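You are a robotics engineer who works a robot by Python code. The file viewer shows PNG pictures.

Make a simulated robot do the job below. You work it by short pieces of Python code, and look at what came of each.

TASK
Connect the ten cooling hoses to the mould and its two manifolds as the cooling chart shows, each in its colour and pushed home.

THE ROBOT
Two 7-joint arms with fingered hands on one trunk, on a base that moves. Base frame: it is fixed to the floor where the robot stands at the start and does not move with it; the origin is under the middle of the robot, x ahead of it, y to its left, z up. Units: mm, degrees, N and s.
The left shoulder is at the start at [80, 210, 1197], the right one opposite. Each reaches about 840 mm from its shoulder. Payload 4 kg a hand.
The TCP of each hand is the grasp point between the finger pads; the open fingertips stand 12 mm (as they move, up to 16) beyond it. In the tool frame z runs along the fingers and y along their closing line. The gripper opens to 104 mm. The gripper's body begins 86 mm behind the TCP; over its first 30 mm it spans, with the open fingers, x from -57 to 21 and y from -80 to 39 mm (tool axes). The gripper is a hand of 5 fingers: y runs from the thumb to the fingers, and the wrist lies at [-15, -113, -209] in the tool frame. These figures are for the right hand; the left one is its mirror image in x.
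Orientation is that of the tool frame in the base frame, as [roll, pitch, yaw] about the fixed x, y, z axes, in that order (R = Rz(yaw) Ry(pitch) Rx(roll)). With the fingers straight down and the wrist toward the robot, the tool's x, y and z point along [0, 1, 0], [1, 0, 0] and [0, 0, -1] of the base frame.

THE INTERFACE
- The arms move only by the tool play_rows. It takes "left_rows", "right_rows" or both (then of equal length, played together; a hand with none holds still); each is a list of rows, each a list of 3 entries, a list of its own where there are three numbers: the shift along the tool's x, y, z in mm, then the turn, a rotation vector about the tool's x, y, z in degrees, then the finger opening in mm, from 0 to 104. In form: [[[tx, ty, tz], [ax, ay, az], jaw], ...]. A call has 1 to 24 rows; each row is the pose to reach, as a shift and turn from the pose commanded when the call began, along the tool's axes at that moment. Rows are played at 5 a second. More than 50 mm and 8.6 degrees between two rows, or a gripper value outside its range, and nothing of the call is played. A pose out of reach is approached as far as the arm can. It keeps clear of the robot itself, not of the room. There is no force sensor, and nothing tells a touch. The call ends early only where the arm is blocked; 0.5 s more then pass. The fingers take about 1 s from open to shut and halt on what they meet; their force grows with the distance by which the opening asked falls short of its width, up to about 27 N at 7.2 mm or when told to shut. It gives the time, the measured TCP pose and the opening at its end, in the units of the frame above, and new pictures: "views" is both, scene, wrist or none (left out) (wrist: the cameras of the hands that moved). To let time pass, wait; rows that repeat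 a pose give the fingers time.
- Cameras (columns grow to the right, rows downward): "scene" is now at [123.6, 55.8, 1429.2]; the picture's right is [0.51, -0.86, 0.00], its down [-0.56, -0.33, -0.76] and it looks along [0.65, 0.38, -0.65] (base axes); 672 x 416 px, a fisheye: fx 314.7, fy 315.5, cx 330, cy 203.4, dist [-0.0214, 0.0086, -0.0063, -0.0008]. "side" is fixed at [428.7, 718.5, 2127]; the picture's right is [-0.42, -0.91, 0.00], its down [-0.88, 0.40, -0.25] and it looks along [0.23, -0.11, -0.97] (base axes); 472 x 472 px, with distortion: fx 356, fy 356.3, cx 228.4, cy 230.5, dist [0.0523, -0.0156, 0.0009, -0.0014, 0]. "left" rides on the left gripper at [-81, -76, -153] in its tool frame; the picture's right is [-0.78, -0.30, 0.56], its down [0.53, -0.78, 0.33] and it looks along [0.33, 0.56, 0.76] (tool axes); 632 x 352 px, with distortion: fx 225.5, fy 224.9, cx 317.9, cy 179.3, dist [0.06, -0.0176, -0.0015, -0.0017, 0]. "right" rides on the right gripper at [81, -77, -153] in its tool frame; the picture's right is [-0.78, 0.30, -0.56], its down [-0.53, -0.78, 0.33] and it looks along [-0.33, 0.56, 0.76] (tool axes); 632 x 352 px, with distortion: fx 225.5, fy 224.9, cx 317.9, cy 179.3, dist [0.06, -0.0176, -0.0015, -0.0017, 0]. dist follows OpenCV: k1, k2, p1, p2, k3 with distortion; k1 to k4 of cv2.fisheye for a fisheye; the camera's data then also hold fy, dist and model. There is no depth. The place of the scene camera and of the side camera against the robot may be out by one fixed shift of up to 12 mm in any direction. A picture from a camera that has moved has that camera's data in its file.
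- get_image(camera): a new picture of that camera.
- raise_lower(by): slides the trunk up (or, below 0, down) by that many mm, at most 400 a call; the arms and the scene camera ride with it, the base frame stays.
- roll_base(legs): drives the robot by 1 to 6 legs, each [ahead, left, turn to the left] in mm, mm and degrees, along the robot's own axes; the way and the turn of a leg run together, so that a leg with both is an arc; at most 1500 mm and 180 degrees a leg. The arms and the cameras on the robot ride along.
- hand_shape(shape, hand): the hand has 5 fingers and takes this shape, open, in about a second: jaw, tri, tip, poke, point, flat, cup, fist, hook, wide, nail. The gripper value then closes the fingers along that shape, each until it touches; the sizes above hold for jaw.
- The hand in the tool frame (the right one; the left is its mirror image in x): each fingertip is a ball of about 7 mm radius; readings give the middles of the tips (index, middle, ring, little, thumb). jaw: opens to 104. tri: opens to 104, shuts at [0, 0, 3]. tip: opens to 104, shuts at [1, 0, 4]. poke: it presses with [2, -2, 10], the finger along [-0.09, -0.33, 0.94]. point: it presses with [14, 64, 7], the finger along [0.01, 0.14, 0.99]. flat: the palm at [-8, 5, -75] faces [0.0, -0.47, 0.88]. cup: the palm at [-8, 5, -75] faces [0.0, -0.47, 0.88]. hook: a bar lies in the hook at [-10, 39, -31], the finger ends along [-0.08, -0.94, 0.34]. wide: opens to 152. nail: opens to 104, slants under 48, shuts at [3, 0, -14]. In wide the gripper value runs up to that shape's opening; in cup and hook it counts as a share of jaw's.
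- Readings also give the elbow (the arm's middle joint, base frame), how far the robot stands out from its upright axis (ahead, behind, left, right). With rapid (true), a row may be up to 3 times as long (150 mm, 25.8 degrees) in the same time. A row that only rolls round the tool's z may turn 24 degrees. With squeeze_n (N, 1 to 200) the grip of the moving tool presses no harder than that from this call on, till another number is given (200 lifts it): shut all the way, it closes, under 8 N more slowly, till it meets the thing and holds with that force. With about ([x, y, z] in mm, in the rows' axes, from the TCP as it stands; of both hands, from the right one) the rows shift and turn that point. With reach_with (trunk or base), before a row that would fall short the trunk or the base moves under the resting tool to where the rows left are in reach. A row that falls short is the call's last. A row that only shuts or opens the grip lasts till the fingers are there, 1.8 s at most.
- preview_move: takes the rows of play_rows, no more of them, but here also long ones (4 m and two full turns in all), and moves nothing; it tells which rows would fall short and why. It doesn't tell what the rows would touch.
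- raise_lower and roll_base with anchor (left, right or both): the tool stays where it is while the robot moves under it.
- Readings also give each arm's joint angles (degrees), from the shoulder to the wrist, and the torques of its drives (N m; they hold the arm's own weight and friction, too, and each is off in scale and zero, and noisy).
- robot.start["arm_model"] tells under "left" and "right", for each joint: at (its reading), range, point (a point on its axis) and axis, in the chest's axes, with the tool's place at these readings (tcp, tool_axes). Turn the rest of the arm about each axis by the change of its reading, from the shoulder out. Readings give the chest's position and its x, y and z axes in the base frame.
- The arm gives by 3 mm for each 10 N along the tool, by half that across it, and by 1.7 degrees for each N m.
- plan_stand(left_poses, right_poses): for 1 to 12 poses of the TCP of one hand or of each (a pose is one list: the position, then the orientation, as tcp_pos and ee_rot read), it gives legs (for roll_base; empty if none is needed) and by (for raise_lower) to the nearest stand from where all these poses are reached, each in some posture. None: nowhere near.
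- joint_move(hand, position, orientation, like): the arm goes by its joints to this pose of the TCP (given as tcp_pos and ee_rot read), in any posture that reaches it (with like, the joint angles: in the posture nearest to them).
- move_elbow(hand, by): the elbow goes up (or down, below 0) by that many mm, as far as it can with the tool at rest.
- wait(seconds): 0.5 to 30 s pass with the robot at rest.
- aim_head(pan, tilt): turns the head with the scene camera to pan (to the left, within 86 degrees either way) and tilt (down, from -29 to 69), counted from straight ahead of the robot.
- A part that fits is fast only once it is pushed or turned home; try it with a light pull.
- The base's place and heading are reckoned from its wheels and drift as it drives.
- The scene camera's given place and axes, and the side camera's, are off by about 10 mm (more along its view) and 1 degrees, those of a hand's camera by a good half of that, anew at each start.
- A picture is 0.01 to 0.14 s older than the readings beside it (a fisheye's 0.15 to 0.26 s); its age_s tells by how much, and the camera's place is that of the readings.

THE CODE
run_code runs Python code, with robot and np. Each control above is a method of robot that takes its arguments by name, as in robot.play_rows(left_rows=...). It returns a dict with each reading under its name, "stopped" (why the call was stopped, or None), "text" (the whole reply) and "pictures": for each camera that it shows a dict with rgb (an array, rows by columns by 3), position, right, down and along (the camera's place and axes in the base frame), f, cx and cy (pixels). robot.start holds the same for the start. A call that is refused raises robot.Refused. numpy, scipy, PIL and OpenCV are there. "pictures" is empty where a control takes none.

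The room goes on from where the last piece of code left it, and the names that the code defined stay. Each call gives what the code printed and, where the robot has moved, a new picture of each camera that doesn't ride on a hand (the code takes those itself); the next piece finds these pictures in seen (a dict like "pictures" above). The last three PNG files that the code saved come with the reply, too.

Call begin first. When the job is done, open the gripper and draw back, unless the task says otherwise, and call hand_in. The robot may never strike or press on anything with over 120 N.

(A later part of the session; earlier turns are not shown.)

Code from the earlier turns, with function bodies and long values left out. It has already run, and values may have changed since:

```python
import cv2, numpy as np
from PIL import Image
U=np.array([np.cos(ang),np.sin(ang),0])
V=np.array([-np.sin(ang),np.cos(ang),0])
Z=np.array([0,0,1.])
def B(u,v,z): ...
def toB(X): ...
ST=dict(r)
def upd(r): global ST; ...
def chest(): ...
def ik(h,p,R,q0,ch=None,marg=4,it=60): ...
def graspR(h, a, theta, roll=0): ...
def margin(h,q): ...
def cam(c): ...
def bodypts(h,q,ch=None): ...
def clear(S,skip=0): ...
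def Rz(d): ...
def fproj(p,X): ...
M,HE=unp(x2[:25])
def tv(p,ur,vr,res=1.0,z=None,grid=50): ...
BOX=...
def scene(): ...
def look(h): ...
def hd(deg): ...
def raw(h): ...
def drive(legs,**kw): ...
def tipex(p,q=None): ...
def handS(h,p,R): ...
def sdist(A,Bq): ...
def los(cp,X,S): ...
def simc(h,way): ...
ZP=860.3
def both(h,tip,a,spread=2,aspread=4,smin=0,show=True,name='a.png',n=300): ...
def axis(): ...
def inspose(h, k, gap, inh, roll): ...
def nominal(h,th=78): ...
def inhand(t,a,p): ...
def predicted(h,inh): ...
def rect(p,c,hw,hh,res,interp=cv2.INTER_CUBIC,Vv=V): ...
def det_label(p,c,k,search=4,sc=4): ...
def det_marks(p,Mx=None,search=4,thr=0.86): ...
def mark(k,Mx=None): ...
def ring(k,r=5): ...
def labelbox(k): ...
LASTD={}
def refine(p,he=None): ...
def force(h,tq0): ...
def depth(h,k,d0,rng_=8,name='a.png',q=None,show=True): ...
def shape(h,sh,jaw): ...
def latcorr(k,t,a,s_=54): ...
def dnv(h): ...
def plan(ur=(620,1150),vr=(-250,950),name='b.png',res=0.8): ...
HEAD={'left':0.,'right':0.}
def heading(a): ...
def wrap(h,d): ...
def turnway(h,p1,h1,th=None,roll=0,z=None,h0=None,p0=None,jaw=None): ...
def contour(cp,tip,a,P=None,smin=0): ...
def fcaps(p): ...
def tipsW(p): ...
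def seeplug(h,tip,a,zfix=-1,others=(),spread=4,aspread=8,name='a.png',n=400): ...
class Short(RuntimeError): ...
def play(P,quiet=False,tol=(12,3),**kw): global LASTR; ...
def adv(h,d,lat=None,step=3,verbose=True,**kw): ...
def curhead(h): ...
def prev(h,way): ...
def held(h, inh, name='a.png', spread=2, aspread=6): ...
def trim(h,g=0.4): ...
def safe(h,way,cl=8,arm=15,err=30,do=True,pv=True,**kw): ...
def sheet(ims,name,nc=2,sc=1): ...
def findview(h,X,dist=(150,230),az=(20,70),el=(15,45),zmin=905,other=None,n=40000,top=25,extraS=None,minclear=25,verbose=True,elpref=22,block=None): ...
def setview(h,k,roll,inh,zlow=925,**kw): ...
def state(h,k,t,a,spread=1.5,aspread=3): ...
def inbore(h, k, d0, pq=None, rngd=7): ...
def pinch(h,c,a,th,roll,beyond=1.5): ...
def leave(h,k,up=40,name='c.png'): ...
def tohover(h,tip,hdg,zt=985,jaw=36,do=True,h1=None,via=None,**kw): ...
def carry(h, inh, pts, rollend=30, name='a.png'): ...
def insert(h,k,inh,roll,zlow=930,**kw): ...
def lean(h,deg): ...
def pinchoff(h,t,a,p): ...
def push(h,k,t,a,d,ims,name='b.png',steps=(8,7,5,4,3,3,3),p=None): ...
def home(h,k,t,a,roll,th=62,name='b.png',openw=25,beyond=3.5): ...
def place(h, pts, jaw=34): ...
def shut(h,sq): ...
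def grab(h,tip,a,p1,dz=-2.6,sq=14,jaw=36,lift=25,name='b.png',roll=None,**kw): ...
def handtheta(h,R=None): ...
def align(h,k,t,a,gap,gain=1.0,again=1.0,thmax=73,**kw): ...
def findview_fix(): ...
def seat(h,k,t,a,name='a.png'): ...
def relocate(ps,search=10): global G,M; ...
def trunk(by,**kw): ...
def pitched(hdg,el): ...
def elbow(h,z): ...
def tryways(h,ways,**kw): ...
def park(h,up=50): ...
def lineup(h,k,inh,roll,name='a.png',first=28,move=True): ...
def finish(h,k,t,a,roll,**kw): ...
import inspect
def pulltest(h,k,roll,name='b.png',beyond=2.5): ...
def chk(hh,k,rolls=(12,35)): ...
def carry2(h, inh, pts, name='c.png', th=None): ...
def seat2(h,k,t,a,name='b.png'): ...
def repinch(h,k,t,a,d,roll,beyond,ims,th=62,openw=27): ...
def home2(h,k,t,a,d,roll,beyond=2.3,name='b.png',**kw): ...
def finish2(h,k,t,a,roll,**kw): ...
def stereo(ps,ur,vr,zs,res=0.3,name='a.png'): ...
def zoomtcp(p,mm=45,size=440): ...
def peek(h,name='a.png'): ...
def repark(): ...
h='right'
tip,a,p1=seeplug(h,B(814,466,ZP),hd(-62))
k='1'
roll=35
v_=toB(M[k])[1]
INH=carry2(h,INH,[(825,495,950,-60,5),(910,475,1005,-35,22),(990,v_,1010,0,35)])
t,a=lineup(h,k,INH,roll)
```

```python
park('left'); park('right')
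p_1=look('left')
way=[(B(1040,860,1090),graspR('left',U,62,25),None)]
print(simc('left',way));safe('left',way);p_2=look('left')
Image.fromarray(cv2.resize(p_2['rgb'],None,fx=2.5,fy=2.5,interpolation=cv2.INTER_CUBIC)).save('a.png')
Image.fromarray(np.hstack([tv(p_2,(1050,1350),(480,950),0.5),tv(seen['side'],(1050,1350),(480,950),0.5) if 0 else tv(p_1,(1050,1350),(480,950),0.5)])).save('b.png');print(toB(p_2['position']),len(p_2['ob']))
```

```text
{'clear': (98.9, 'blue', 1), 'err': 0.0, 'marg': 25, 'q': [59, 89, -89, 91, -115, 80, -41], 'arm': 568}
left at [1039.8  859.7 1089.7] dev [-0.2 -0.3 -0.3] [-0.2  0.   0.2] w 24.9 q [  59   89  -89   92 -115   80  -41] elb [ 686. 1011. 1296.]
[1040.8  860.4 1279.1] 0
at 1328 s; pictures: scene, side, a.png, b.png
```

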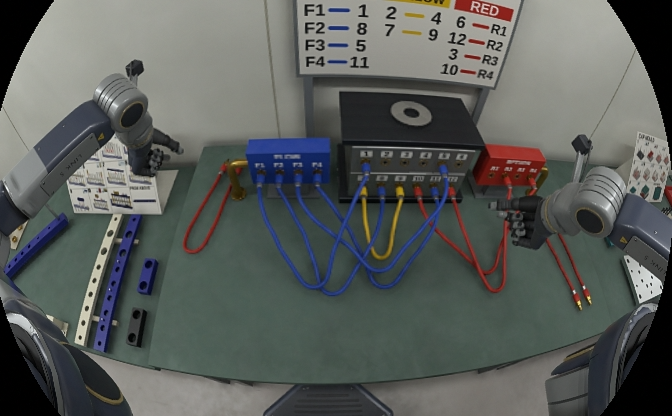

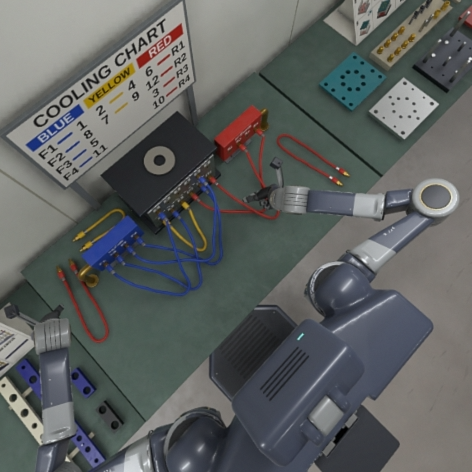

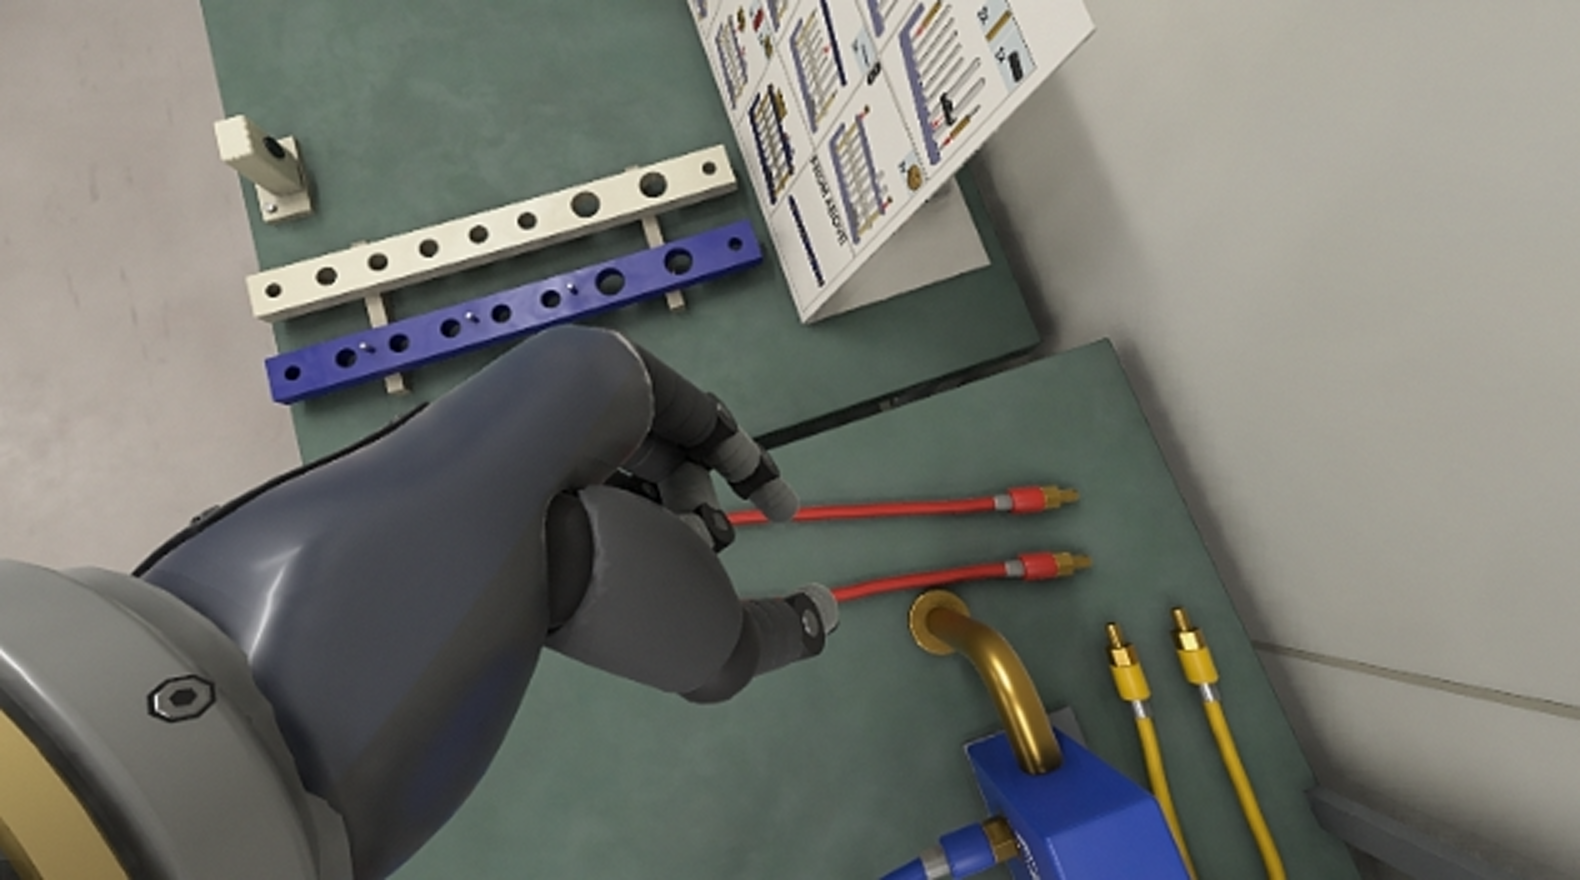

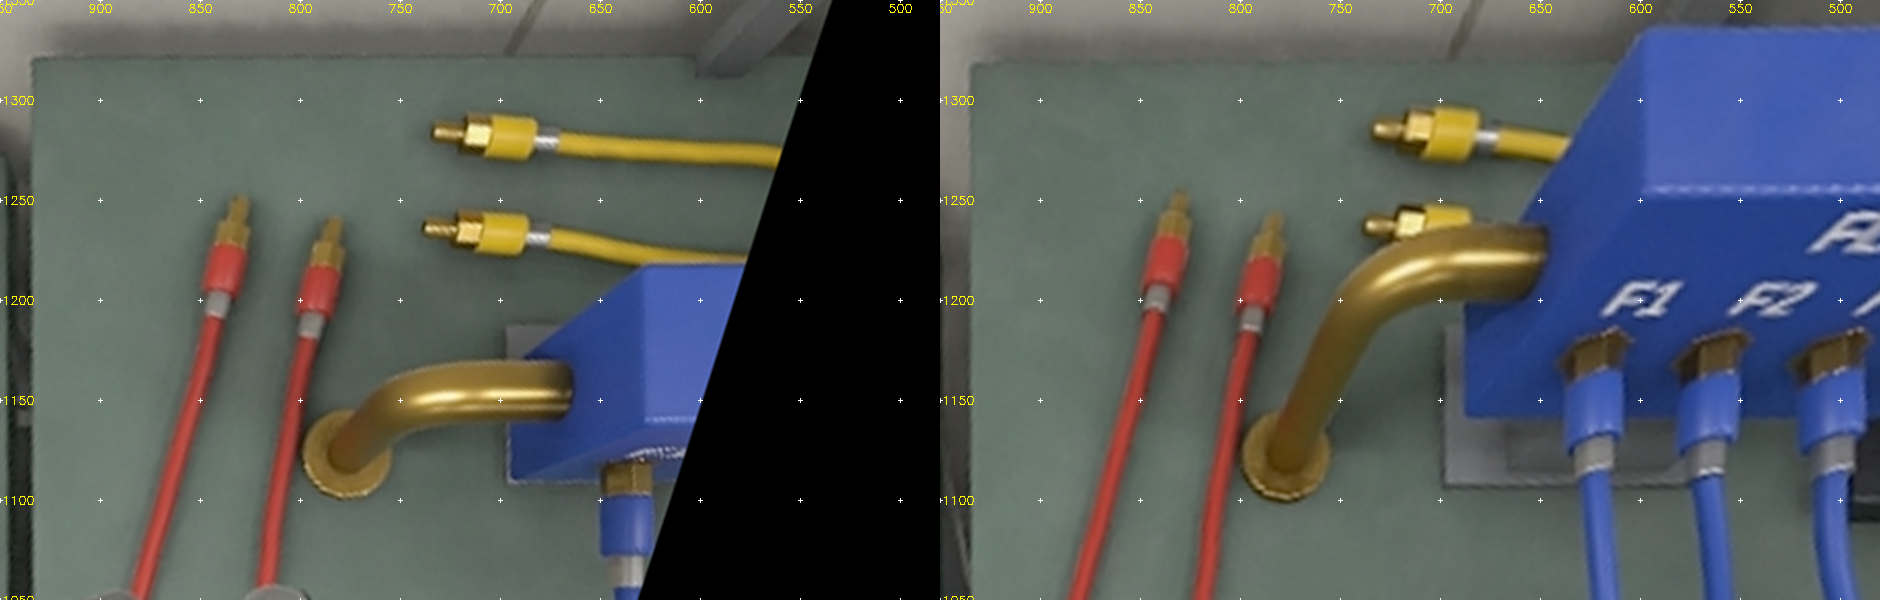

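```python
sc_=scene()
def vview(p,u,vr,zr,res=1.0):
    zs=np.arange(zr[1],zr[0],-res);vs=np.arange(vr[1],vr[0],-res);vv,zz=np.meshgrid(vs,zs)
    X=u*U+vv[...,None]*V+zz[...,None]*Z
    uv=fproj(p,X.reshape(-1,3)).reshape(len(zs),len(vs),2).astype(np.float32)
    im=cv2.remap(p['rgb'],uv[...,0],uv[...,1],cv2.INTER_CUBIC)
    for z_ in range(int(np.ceil(zr[0]/50))*50,int(zr[1])+1,50):
        y=int((zr[1]-z_)/res);cv2.putText(im,str(z_),(2,y+4),0,0.4,(255,255,0),1)
        for v in range(int(np.ceil(vr[0]/50))*50,int(vr[1])+1,50): cv2.drawMarker(im,(int((vr[1]-v)/res),y),(255,0,0),cv2.MARKER_CROSS,5,1)
    for v in range(int(np.ceil(vr[0]/50))*50,int(vr[1])+1,50): cv2.putText(im,str(v),(int((vr[1]-v)/res)-12,12),0,0.4,(255,255,0),1)
    return im
rows=[np.hstack([vview(z_,u,(520,880),(850,1250),1.0) for u in(1130,1310,1330,1350,1370)]) for z_ in(sc_,p_2,p_1)]
Image.fromarray(np.vstack(rows)).save('a.png')
c0,C0_=chest();print(toB(c0))
for du in(0,60,120):
  for dv in(0,150):
   for zc in(1150,1280):
    ch=(np.r_[(c0+V*dv+U*du)[:2],zc],C0_)
    p_,R_=pinch('left',B(1283,702,ZP),hd(-90),62,5,2);q,e=ik('left',p_,R_,[30,70,-120,50,-150,60,-20],ch,it=150)
    print(du,dv,zc,q.round(),round(e,1),round(margin('left',q)))
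```

```text
[ 472.4  533.7 1297. ]
0 0 1150 [  11.   79.  -81.   14.  -84.   41. -168.] 47.6 4
0 0 1280 [   8.   68. -143.    6. -160.  -26.  -36.] 70.8 4
0 150 1150 [  -5.   79.  -79.    6.  -81.   37. -168.] 40.2 4
0 150 1280 [  -6.   67.  -72.    6.  -90.   23. -168.] 70.1 4
60 0 1150 [  20.   89. -143.   34. -160.  -29.  -35.] 43.9 4
60 0 1280 [  10.   67. -143.    6. -160.  -33.  -37.] 36.3 4
60 150 1150 [  -2.   81. -100.   12.  -61.   42. -167.] 0.2 5
60 150 1280 [  -4.   66. -143.    6. -160.  -24.  -28.] 41.4 4
120 0 1150 [  26.   98. -143.   55. -160.  -20.  -36.] 30.4 4
120 0 1280 [  20.   77. -143.   34. -160.  -22.  -43.] 20.8 4
120 150 1150 [  13.   89. -116.   47.  -67.   30. -142.] 0.1 30
120 150 1280 [   4.   77. -143.   35. -160.  -11.  -32.] 24.5 4
at 1328 s; pictures: a.png
```

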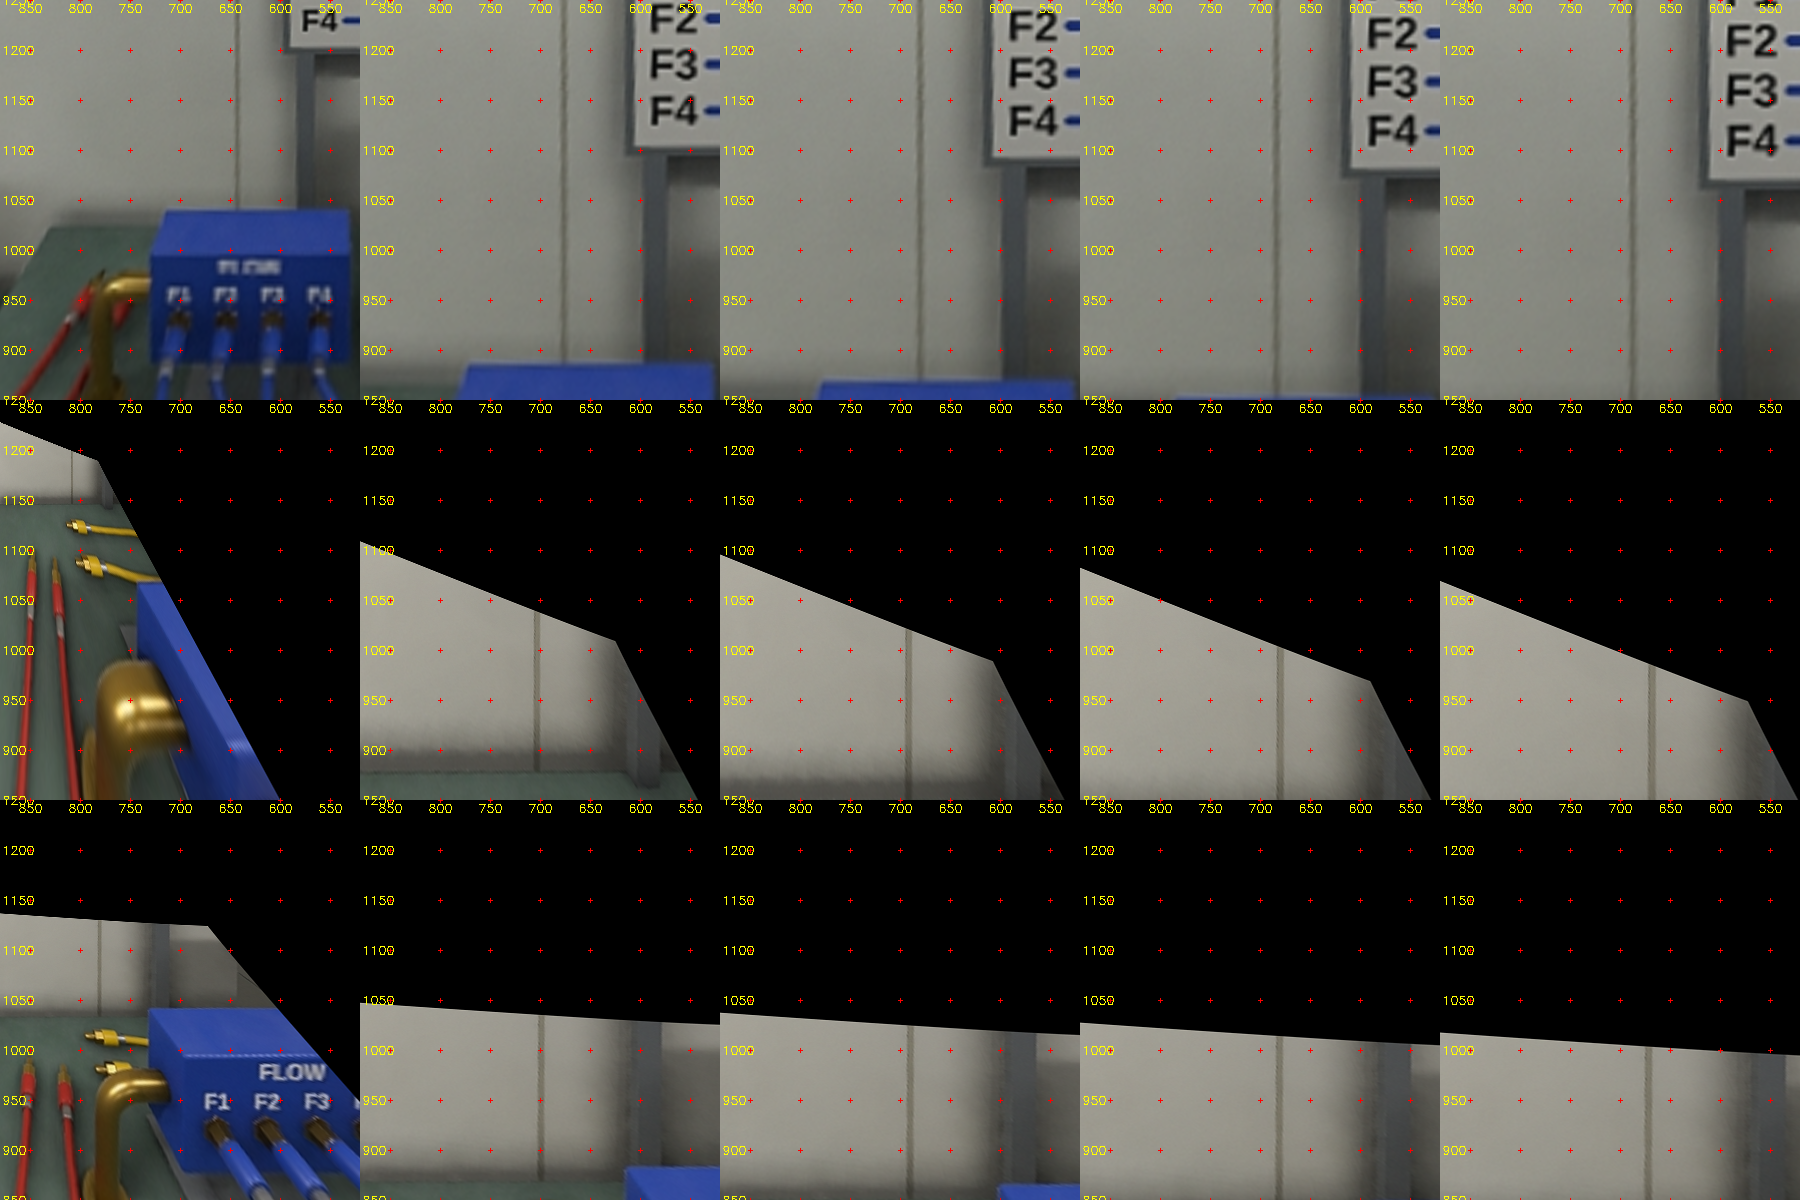

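```python
park('left')
r=upd(robot.aim_head(pan=35,tilt=69));s2=r['pictures']['scene']
Image.fromarray(cv2.resize(s2['rgb'],None,fx=2.5,fy=2.5,interpolation=cv2.INTER_CUBIC)).save('a.png')
upd(robot.aim_head(pan=0,tilt=52))
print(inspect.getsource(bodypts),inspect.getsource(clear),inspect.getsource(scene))
```

```text
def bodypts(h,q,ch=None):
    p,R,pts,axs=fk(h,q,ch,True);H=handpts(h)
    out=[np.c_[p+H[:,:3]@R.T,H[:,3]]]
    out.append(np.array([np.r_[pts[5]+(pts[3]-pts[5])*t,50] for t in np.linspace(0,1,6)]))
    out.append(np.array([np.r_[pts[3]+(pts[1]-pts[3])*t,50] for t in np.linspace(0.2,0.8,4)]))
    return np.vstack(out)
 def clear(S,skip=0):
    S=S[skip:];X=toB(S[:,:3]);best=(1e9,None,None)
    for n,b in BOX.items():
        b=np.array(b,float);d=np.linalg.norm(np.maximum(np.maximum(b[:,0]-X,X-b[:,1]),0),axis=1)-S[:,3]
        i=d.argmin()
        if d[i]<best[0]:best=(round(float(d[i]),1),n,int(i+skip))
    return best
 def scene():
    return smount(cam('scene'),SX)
at 1332 s; pictures: scene, side, a.png
```

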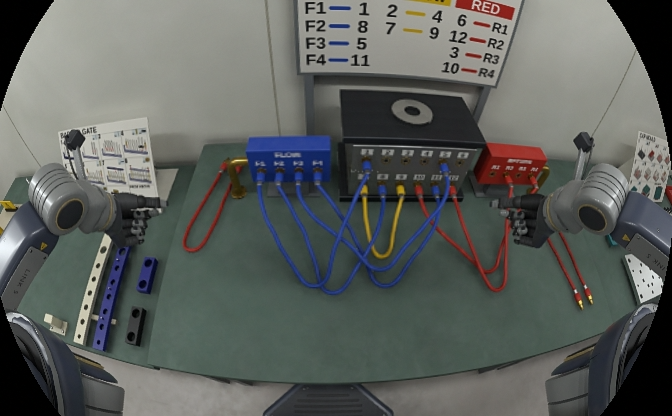

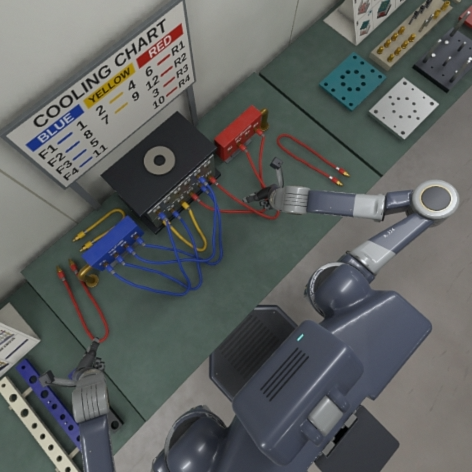

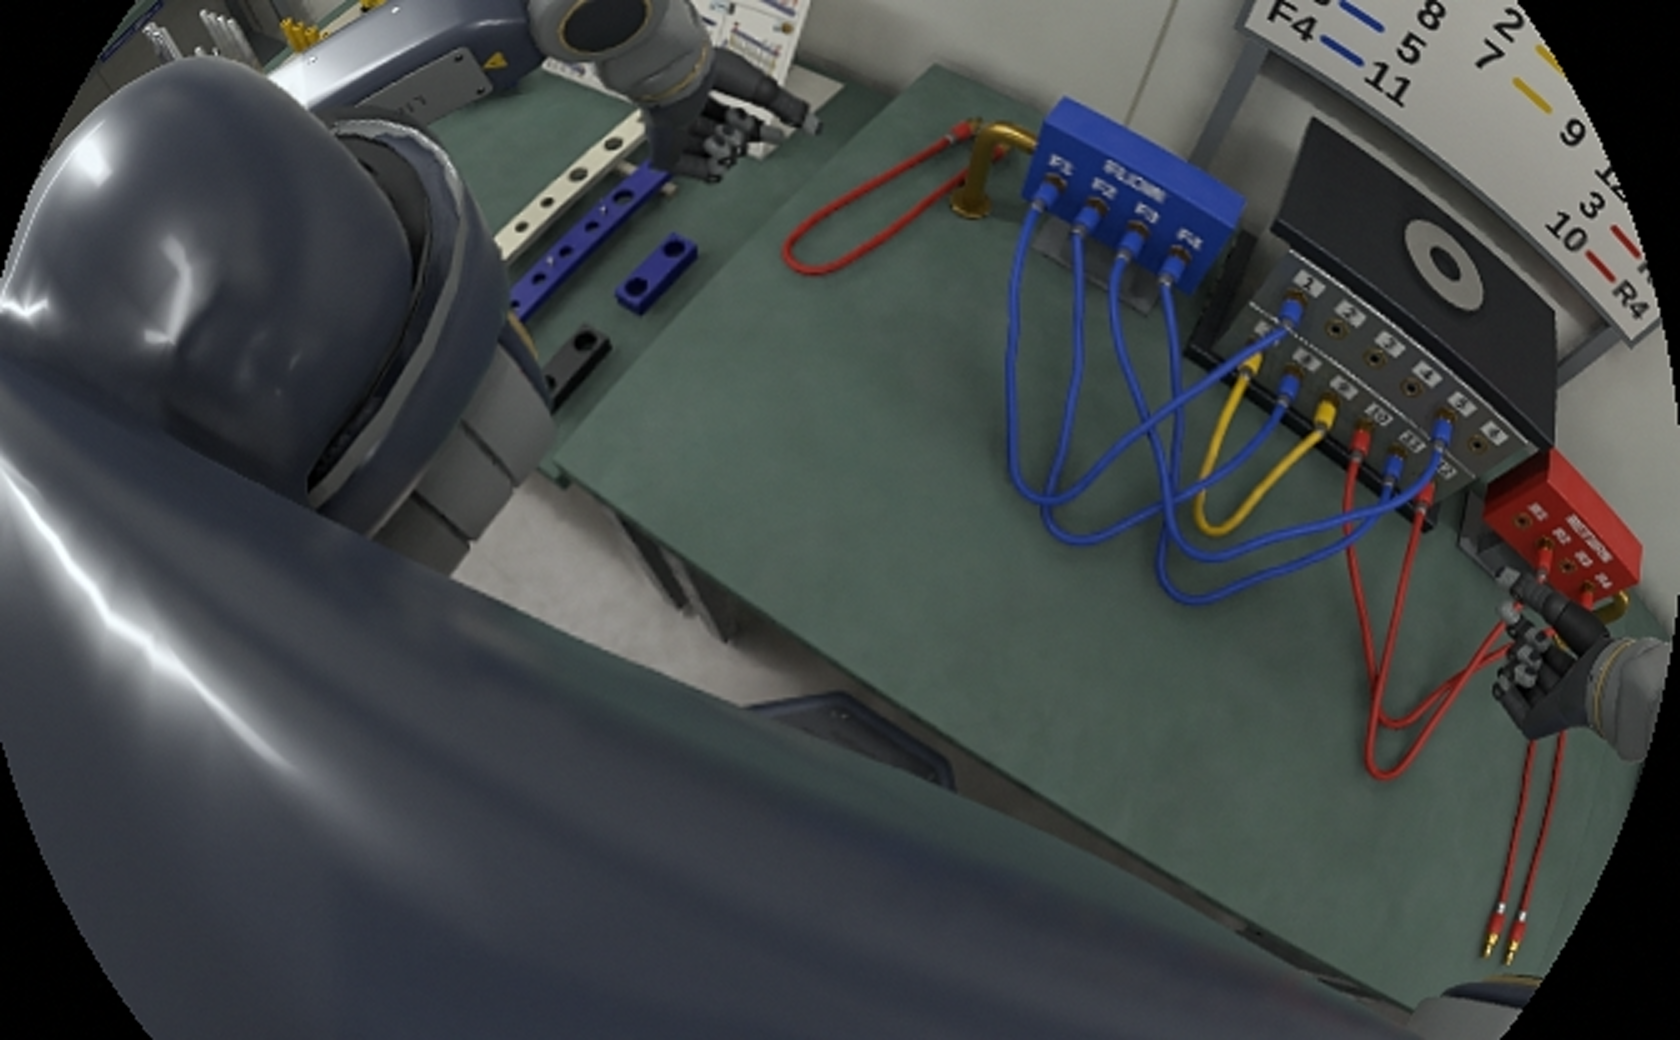

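```python
drive([[-450,0,0]]);trunk(-250)
r=upd(robot.aim_head(pan=10,tilt=40));s2=scene()
Image.fromarray(cv2.resize(s2['rgb'],None,fx=2.5,fy=2.5,interpolation=cv2.INTER_CUBIC)).save('a.png')
Image.fromarray(tv(s2,(150,1350),(-350,1200),1.3,z=0,grid=100)).save('b.png')
```

```text
drive None [  13.   529.  1293.1] [-170.3, 501.5, 20.2]
trunk None [  11.7  530.7 1042.1]
at 1340 s; pictures: scene, side, a.png, b.png
```

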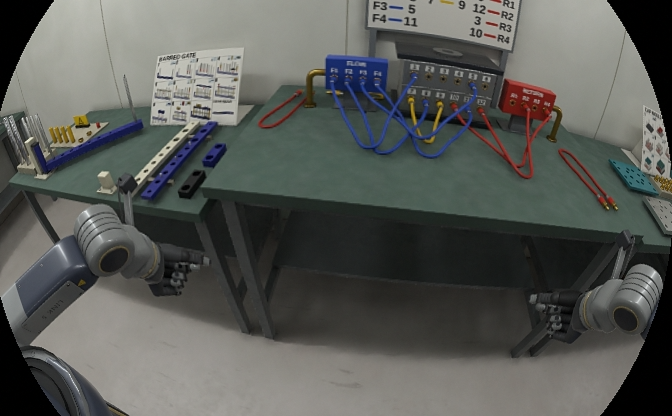

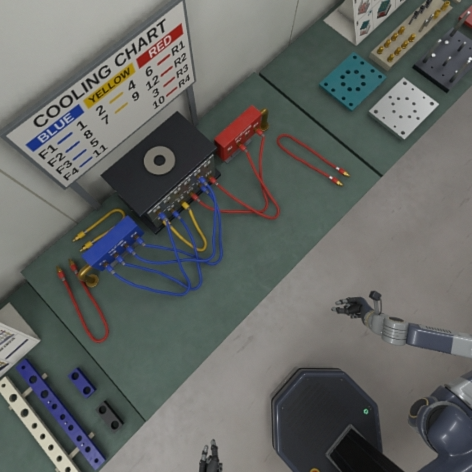

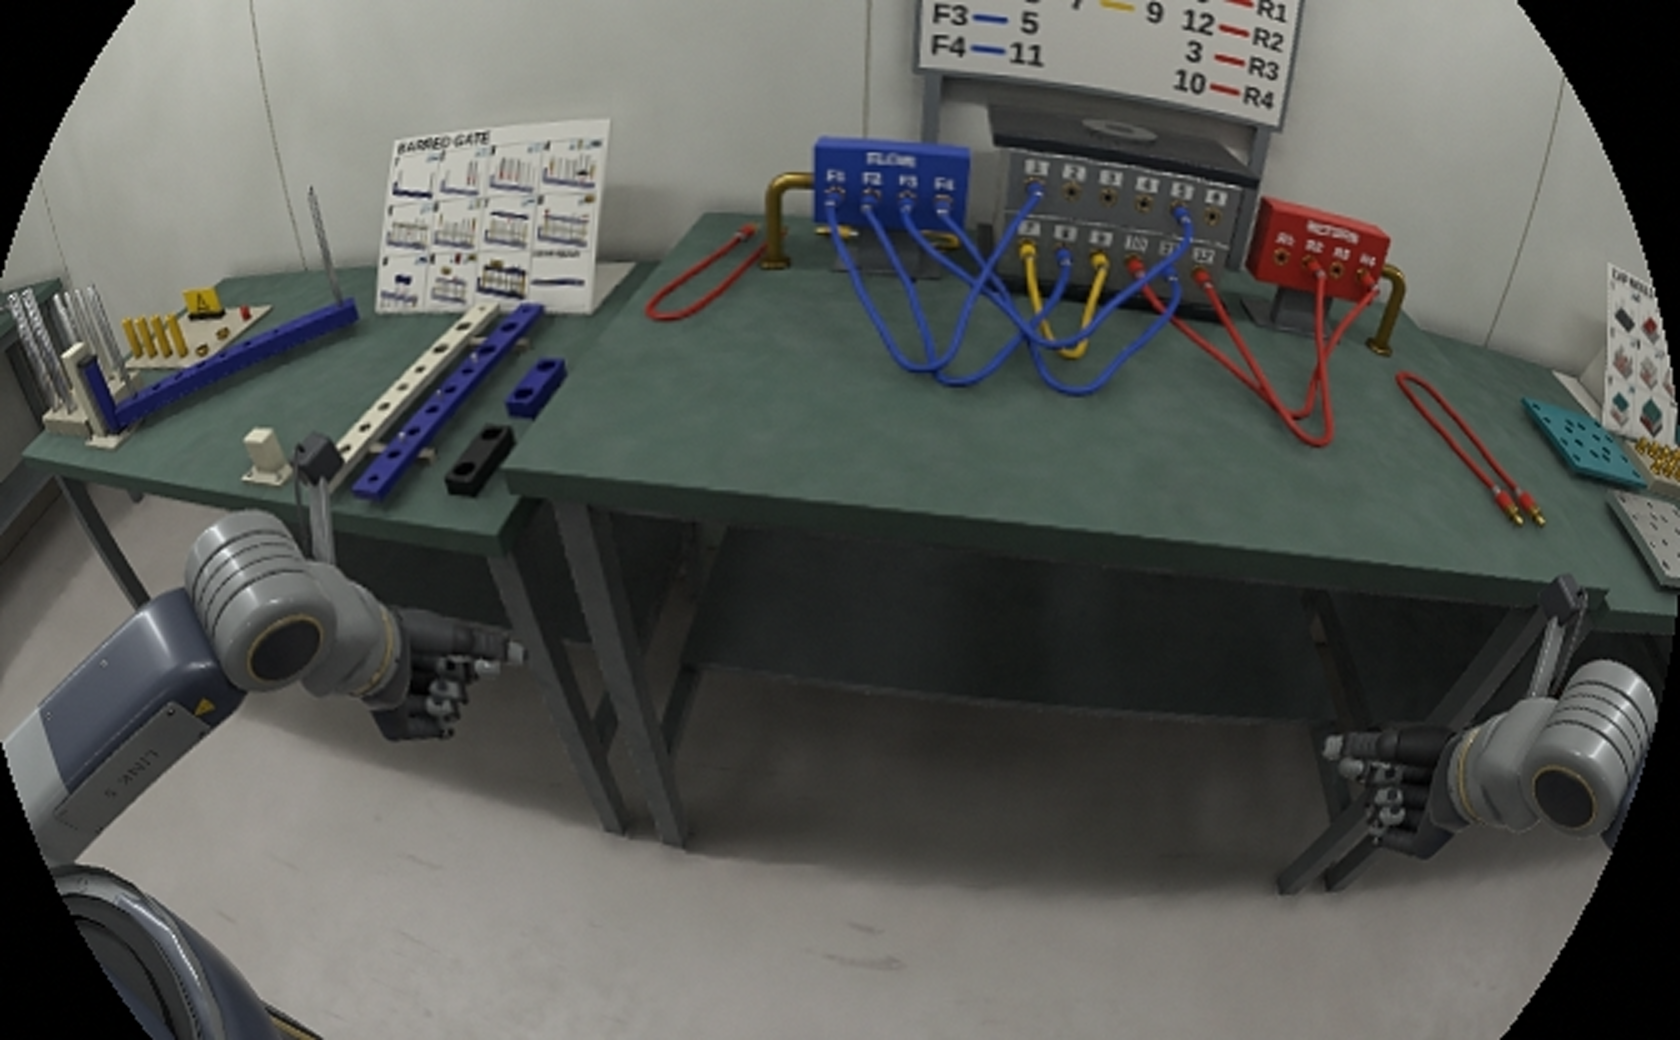

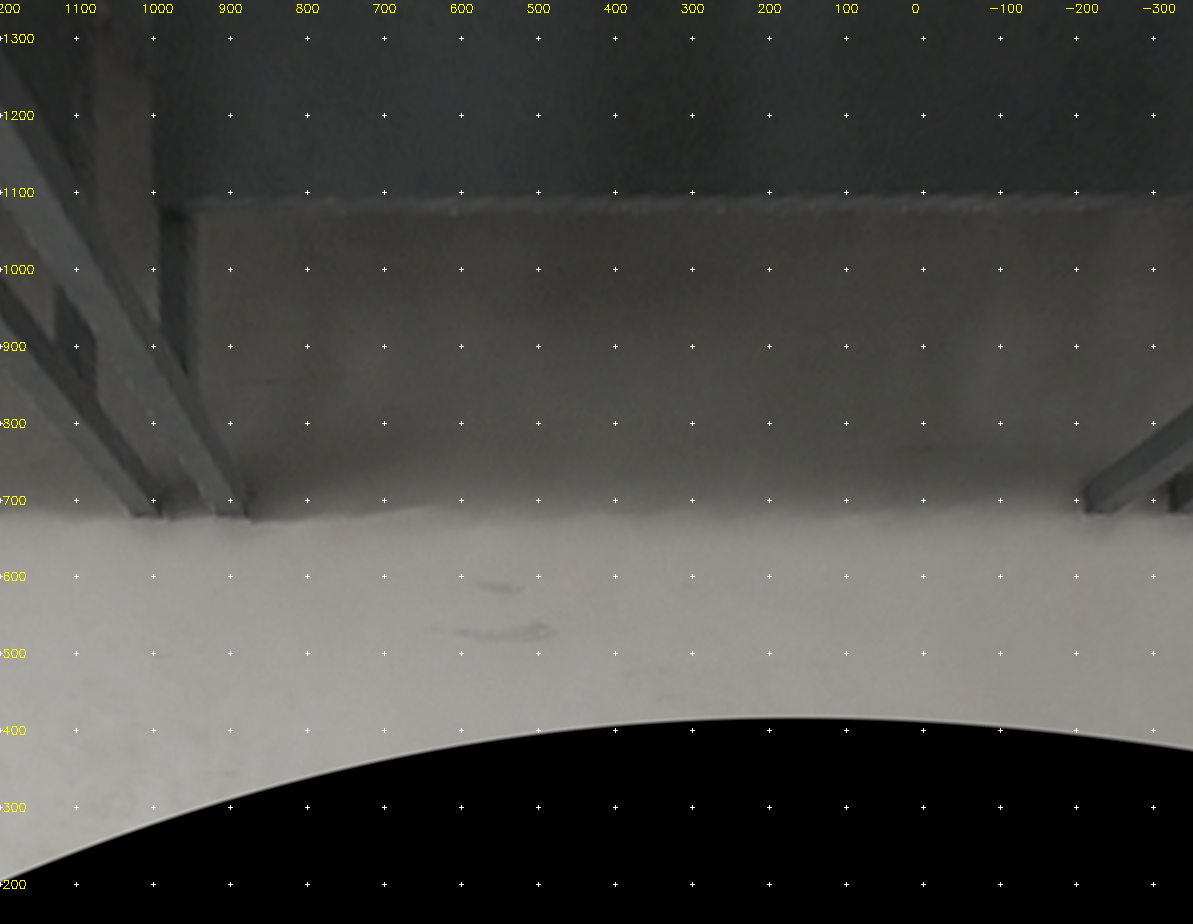

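```python
h='left';HEAD[h]=0
way=[(B(380,700,800),graspR(h,hd(60),58,20),None),(B(340,700,760),graspR(h,hd(120),70,10),None),(B(320,720,760),graspR(h,hd(140),85,0),None)]
print(simc(h,way),prev(h,way))
safe(h,way);pb=raw(h)
Image.fromarray(cv2.resize(pb['rgb'],None,fx=2.5,fy=2.5,interpolation=cv2.INTER_CUBIC)).save('a.png');print(toB(pb['position']),ST['stands out'])
sd=cam('side');Image.fromarray(tv(sd,(-350,400),(200,850),1.0,z=250,grid=50)).save('b.png')
```

```text
{'clear': (188.0, 'table', 17), 'err': 0.2, 'marg': 4, 'q': [61, 74, -93, 103, -70, 93, 95], 'arm': 305} every row is in reach
left at [320.5 719.6 760.9] dev [ 0.5 -0.4  0.9] [ 0.  -0.  -0.2] w 24.9 q [  59   88 -105  104  -58   80   89] elb [ 232. 1009. 1039.]
[319.9 824.4 918.3] [468.0, 270.0, 545.0, 574.0]
at 1346 s; pictures: scene, side, a.png, b.png
```

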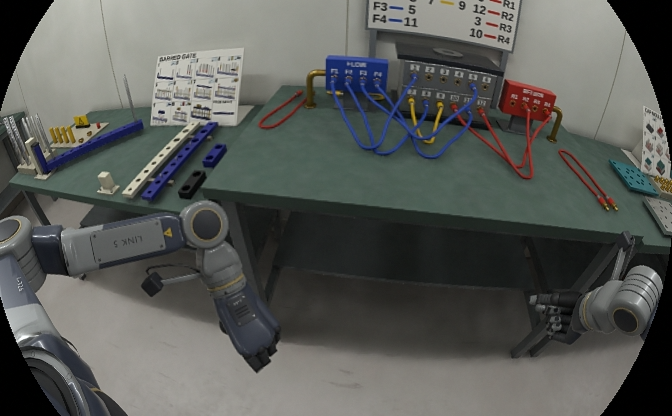

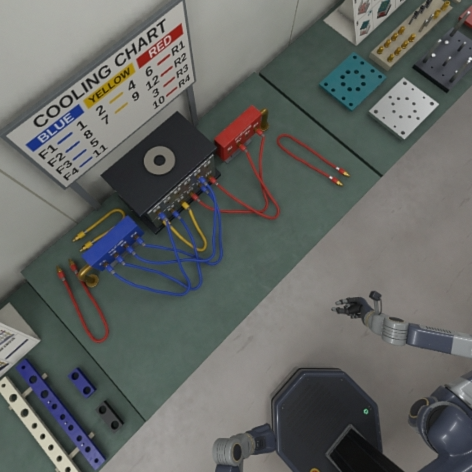

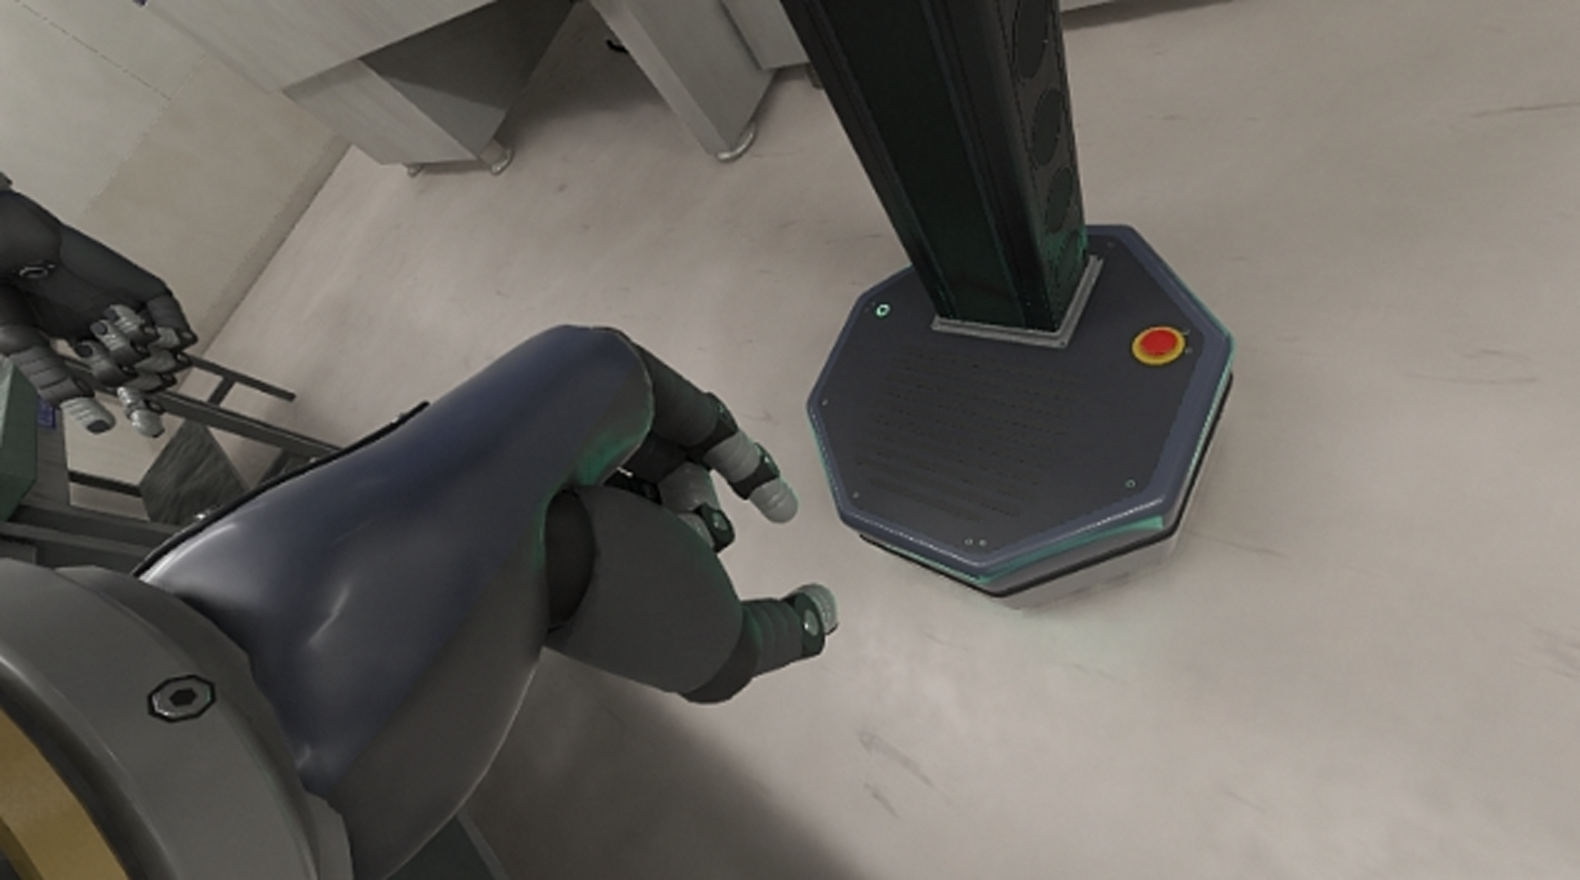

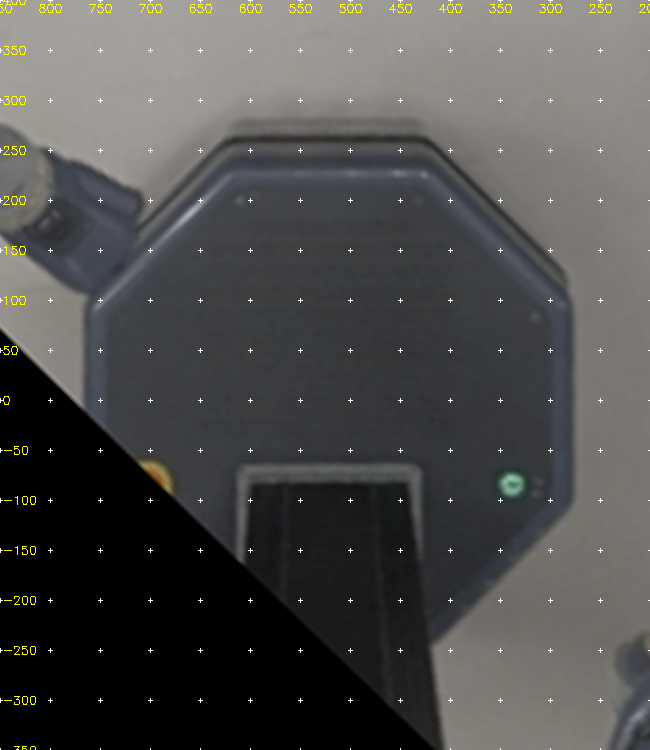

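```python
safe(h,[(B(340,700,780),graspR(h,hd(120),70,10),None),(B(400,780,820),graspR(h,hd(60),58,30),None),(B(440,830,830),graspR(h,hd(0),58,40),None)],quiet=True)
trunk(250);upd(robot.aim_head(pan=0,tilt=52))
BOX['blue']=[(1099,1164),(529,731),(852,1020)]
BOX['pipe']=[(1113,1143),(725,793),(852,977)]
BOX['chart']=[(1300,1400),(40,615),(852,2000)]
BOX['wall']=[(1343,1500),(-2000,3000),(0,3000)]
BOX['boardL']=[(1090,1290),(1005,1420),(810,1130)]
BOX['Fplugs']=[(1040,1100),(548,704),(950,973)]
c0,C0_=chest();res=[]
for u0,v0,yaw in((600,590,0),(600,590,-15),(600,590,-30),(600,590,-45),(560,590,-30),(560,590,-45)):
  for zc in(1200,1280,1360):
    ch=(B(u0,v0,zc),Rz(yaw)@C0_)
    for hh,th in((-90,58),(-90,66),(-105,62)):
        p_,R_=pinch('left',B(1283,702,ZP),hd(hh),th,4,2);best=None
        for s0 in([30,70,-120,50,-150,60,-20],[13,89,-116,47,-67,30,-142],[40,60,-90,60,-120,40,-70]):
            q,e=ik('left',p_,R_,s0,ch,it=80,marg=10)
            if e<1:
                S_=bodypts('left',q,ch);c=(min(margin('left',q),30),q.round().astype(int).tolist(),clear(S_,2))
                best=c if best is None or c[0]>best[0] else best
        if best: print(u0,v0,yaw,zc,hh,th,round(best[0]),best[1:])
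```

```text
trunk None [  12.7  528.7 1290.9]
600 590 0 1200 -90 58 13 ([28, 69, -86, 47, -89, 37, -159], (11.3, 'wall', 4))
600 590 0 1200 -90 66 22 ([26, 73, -91, 49, -96, 39, -150], (11.1, 'wall', 4))
600 590 0 1280 -90 66 10 ([20, 64, -89, 37, -92, 32, -162], (11.1, 'wall', 4))
600 590 -15 1200 -90 58 21 ([56, 69, -94, 64, -93, 35, -151], (11.3, 'wall', 4))
600 590 -15 1200 -90 66 30 ([53, 73, -97, 66, -102, 38, -141], (11.1, 'wall', 4))
600 590 -15 1280 -90 66 23 ([50, 65, -100, 56, -101, 29, -149], (11.1, 'wall', 4))
600 590 -30 1200 -90 58 20 ([82, 72, -101, 74, -90, 33, -152], (11.3, 'wall', 4))
600 590 -30 1200 -90 66 28 ([79, 75, -102, 77, -102, 35, -141], (11.1, 'wall', 4))
600 590 -30 1280 -90 66 26 ([76, 68, -108, 67, -101, 26, -146], (11.2, 'wall', 4))
600 590 -30 1360 -90 66 10 ([70, 59, -110, 53, -90, 18, -162], (11.4, 'wall', 4))
600 590 -45 1200 -90 66 10 ([97, 92, -125, 82, -73, 17, -153], (11.1, 'wall', 4))
600 590 -45 1280 -90 66 11 ([96, 78, -124, 72, -78, 15, -158], (11.1, 'wall', 4))
560 590 -30 1200 -90 58 12 ([75, 69, -93, 63, -87, 37, -160], (11.3, 'wall', 4))
560 590 -30 1200 -90 66 22 ([73, 73, -97, 66, -97, 38, -150], (11.2, 'wall', 4))
560 590 -30 1280 -90 66 13 ([69, 65, -99, 55, -94, 30, -159], (11.1, 'wall', 4))
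560 590 -45 1200 -90 66 13 ([94, 86, -117, 71, -71, 24, -159], (11.1, 'wall', 4))
at 1358 s; pictures: scene, side
```

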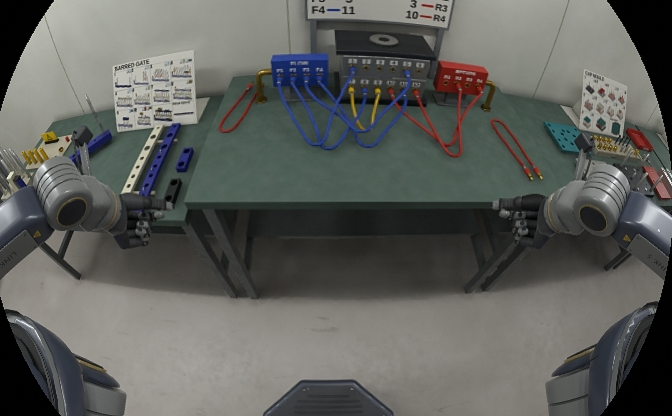

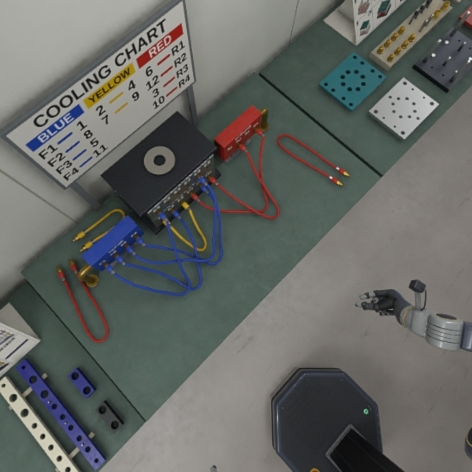

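```python
c=toB(chest()[0])
for h_,m_ in(('left',1),('right',-1)):
    safe(h_,[(B(c[0]+350,c[1]+m_*300,1100),graspR(h_,U,58,40),None)],quiet=True);HEAD[h_]=0
drive([[400,585-c[1],0]]);c=toB(chest()[0]);drive([[590-c[0],585-c[1],0]])
repark();LASTD.clear();ps=[raw('left'),raw('right')];sheet([z_['rgb'] for z_ in ps],'a.png',2)
print(relocate(ps,search=18));sc_=plan((650,1330),(200,1000),res=0.6)
```

```text
drive None [ 434.9  588.2 1293.5] [205.8, 704.3, 20.6]
drive None [ 591.2  589.6 1292.8] [352.4, 753.7, 21.2]
relocate [1.23, 2.8, 0.23, -0.1] [2, 17] 0.21
[ 1.2  2.8  0.2 -0.1]
at 1366 s; pictures: scene, side, a.png, b.png
```

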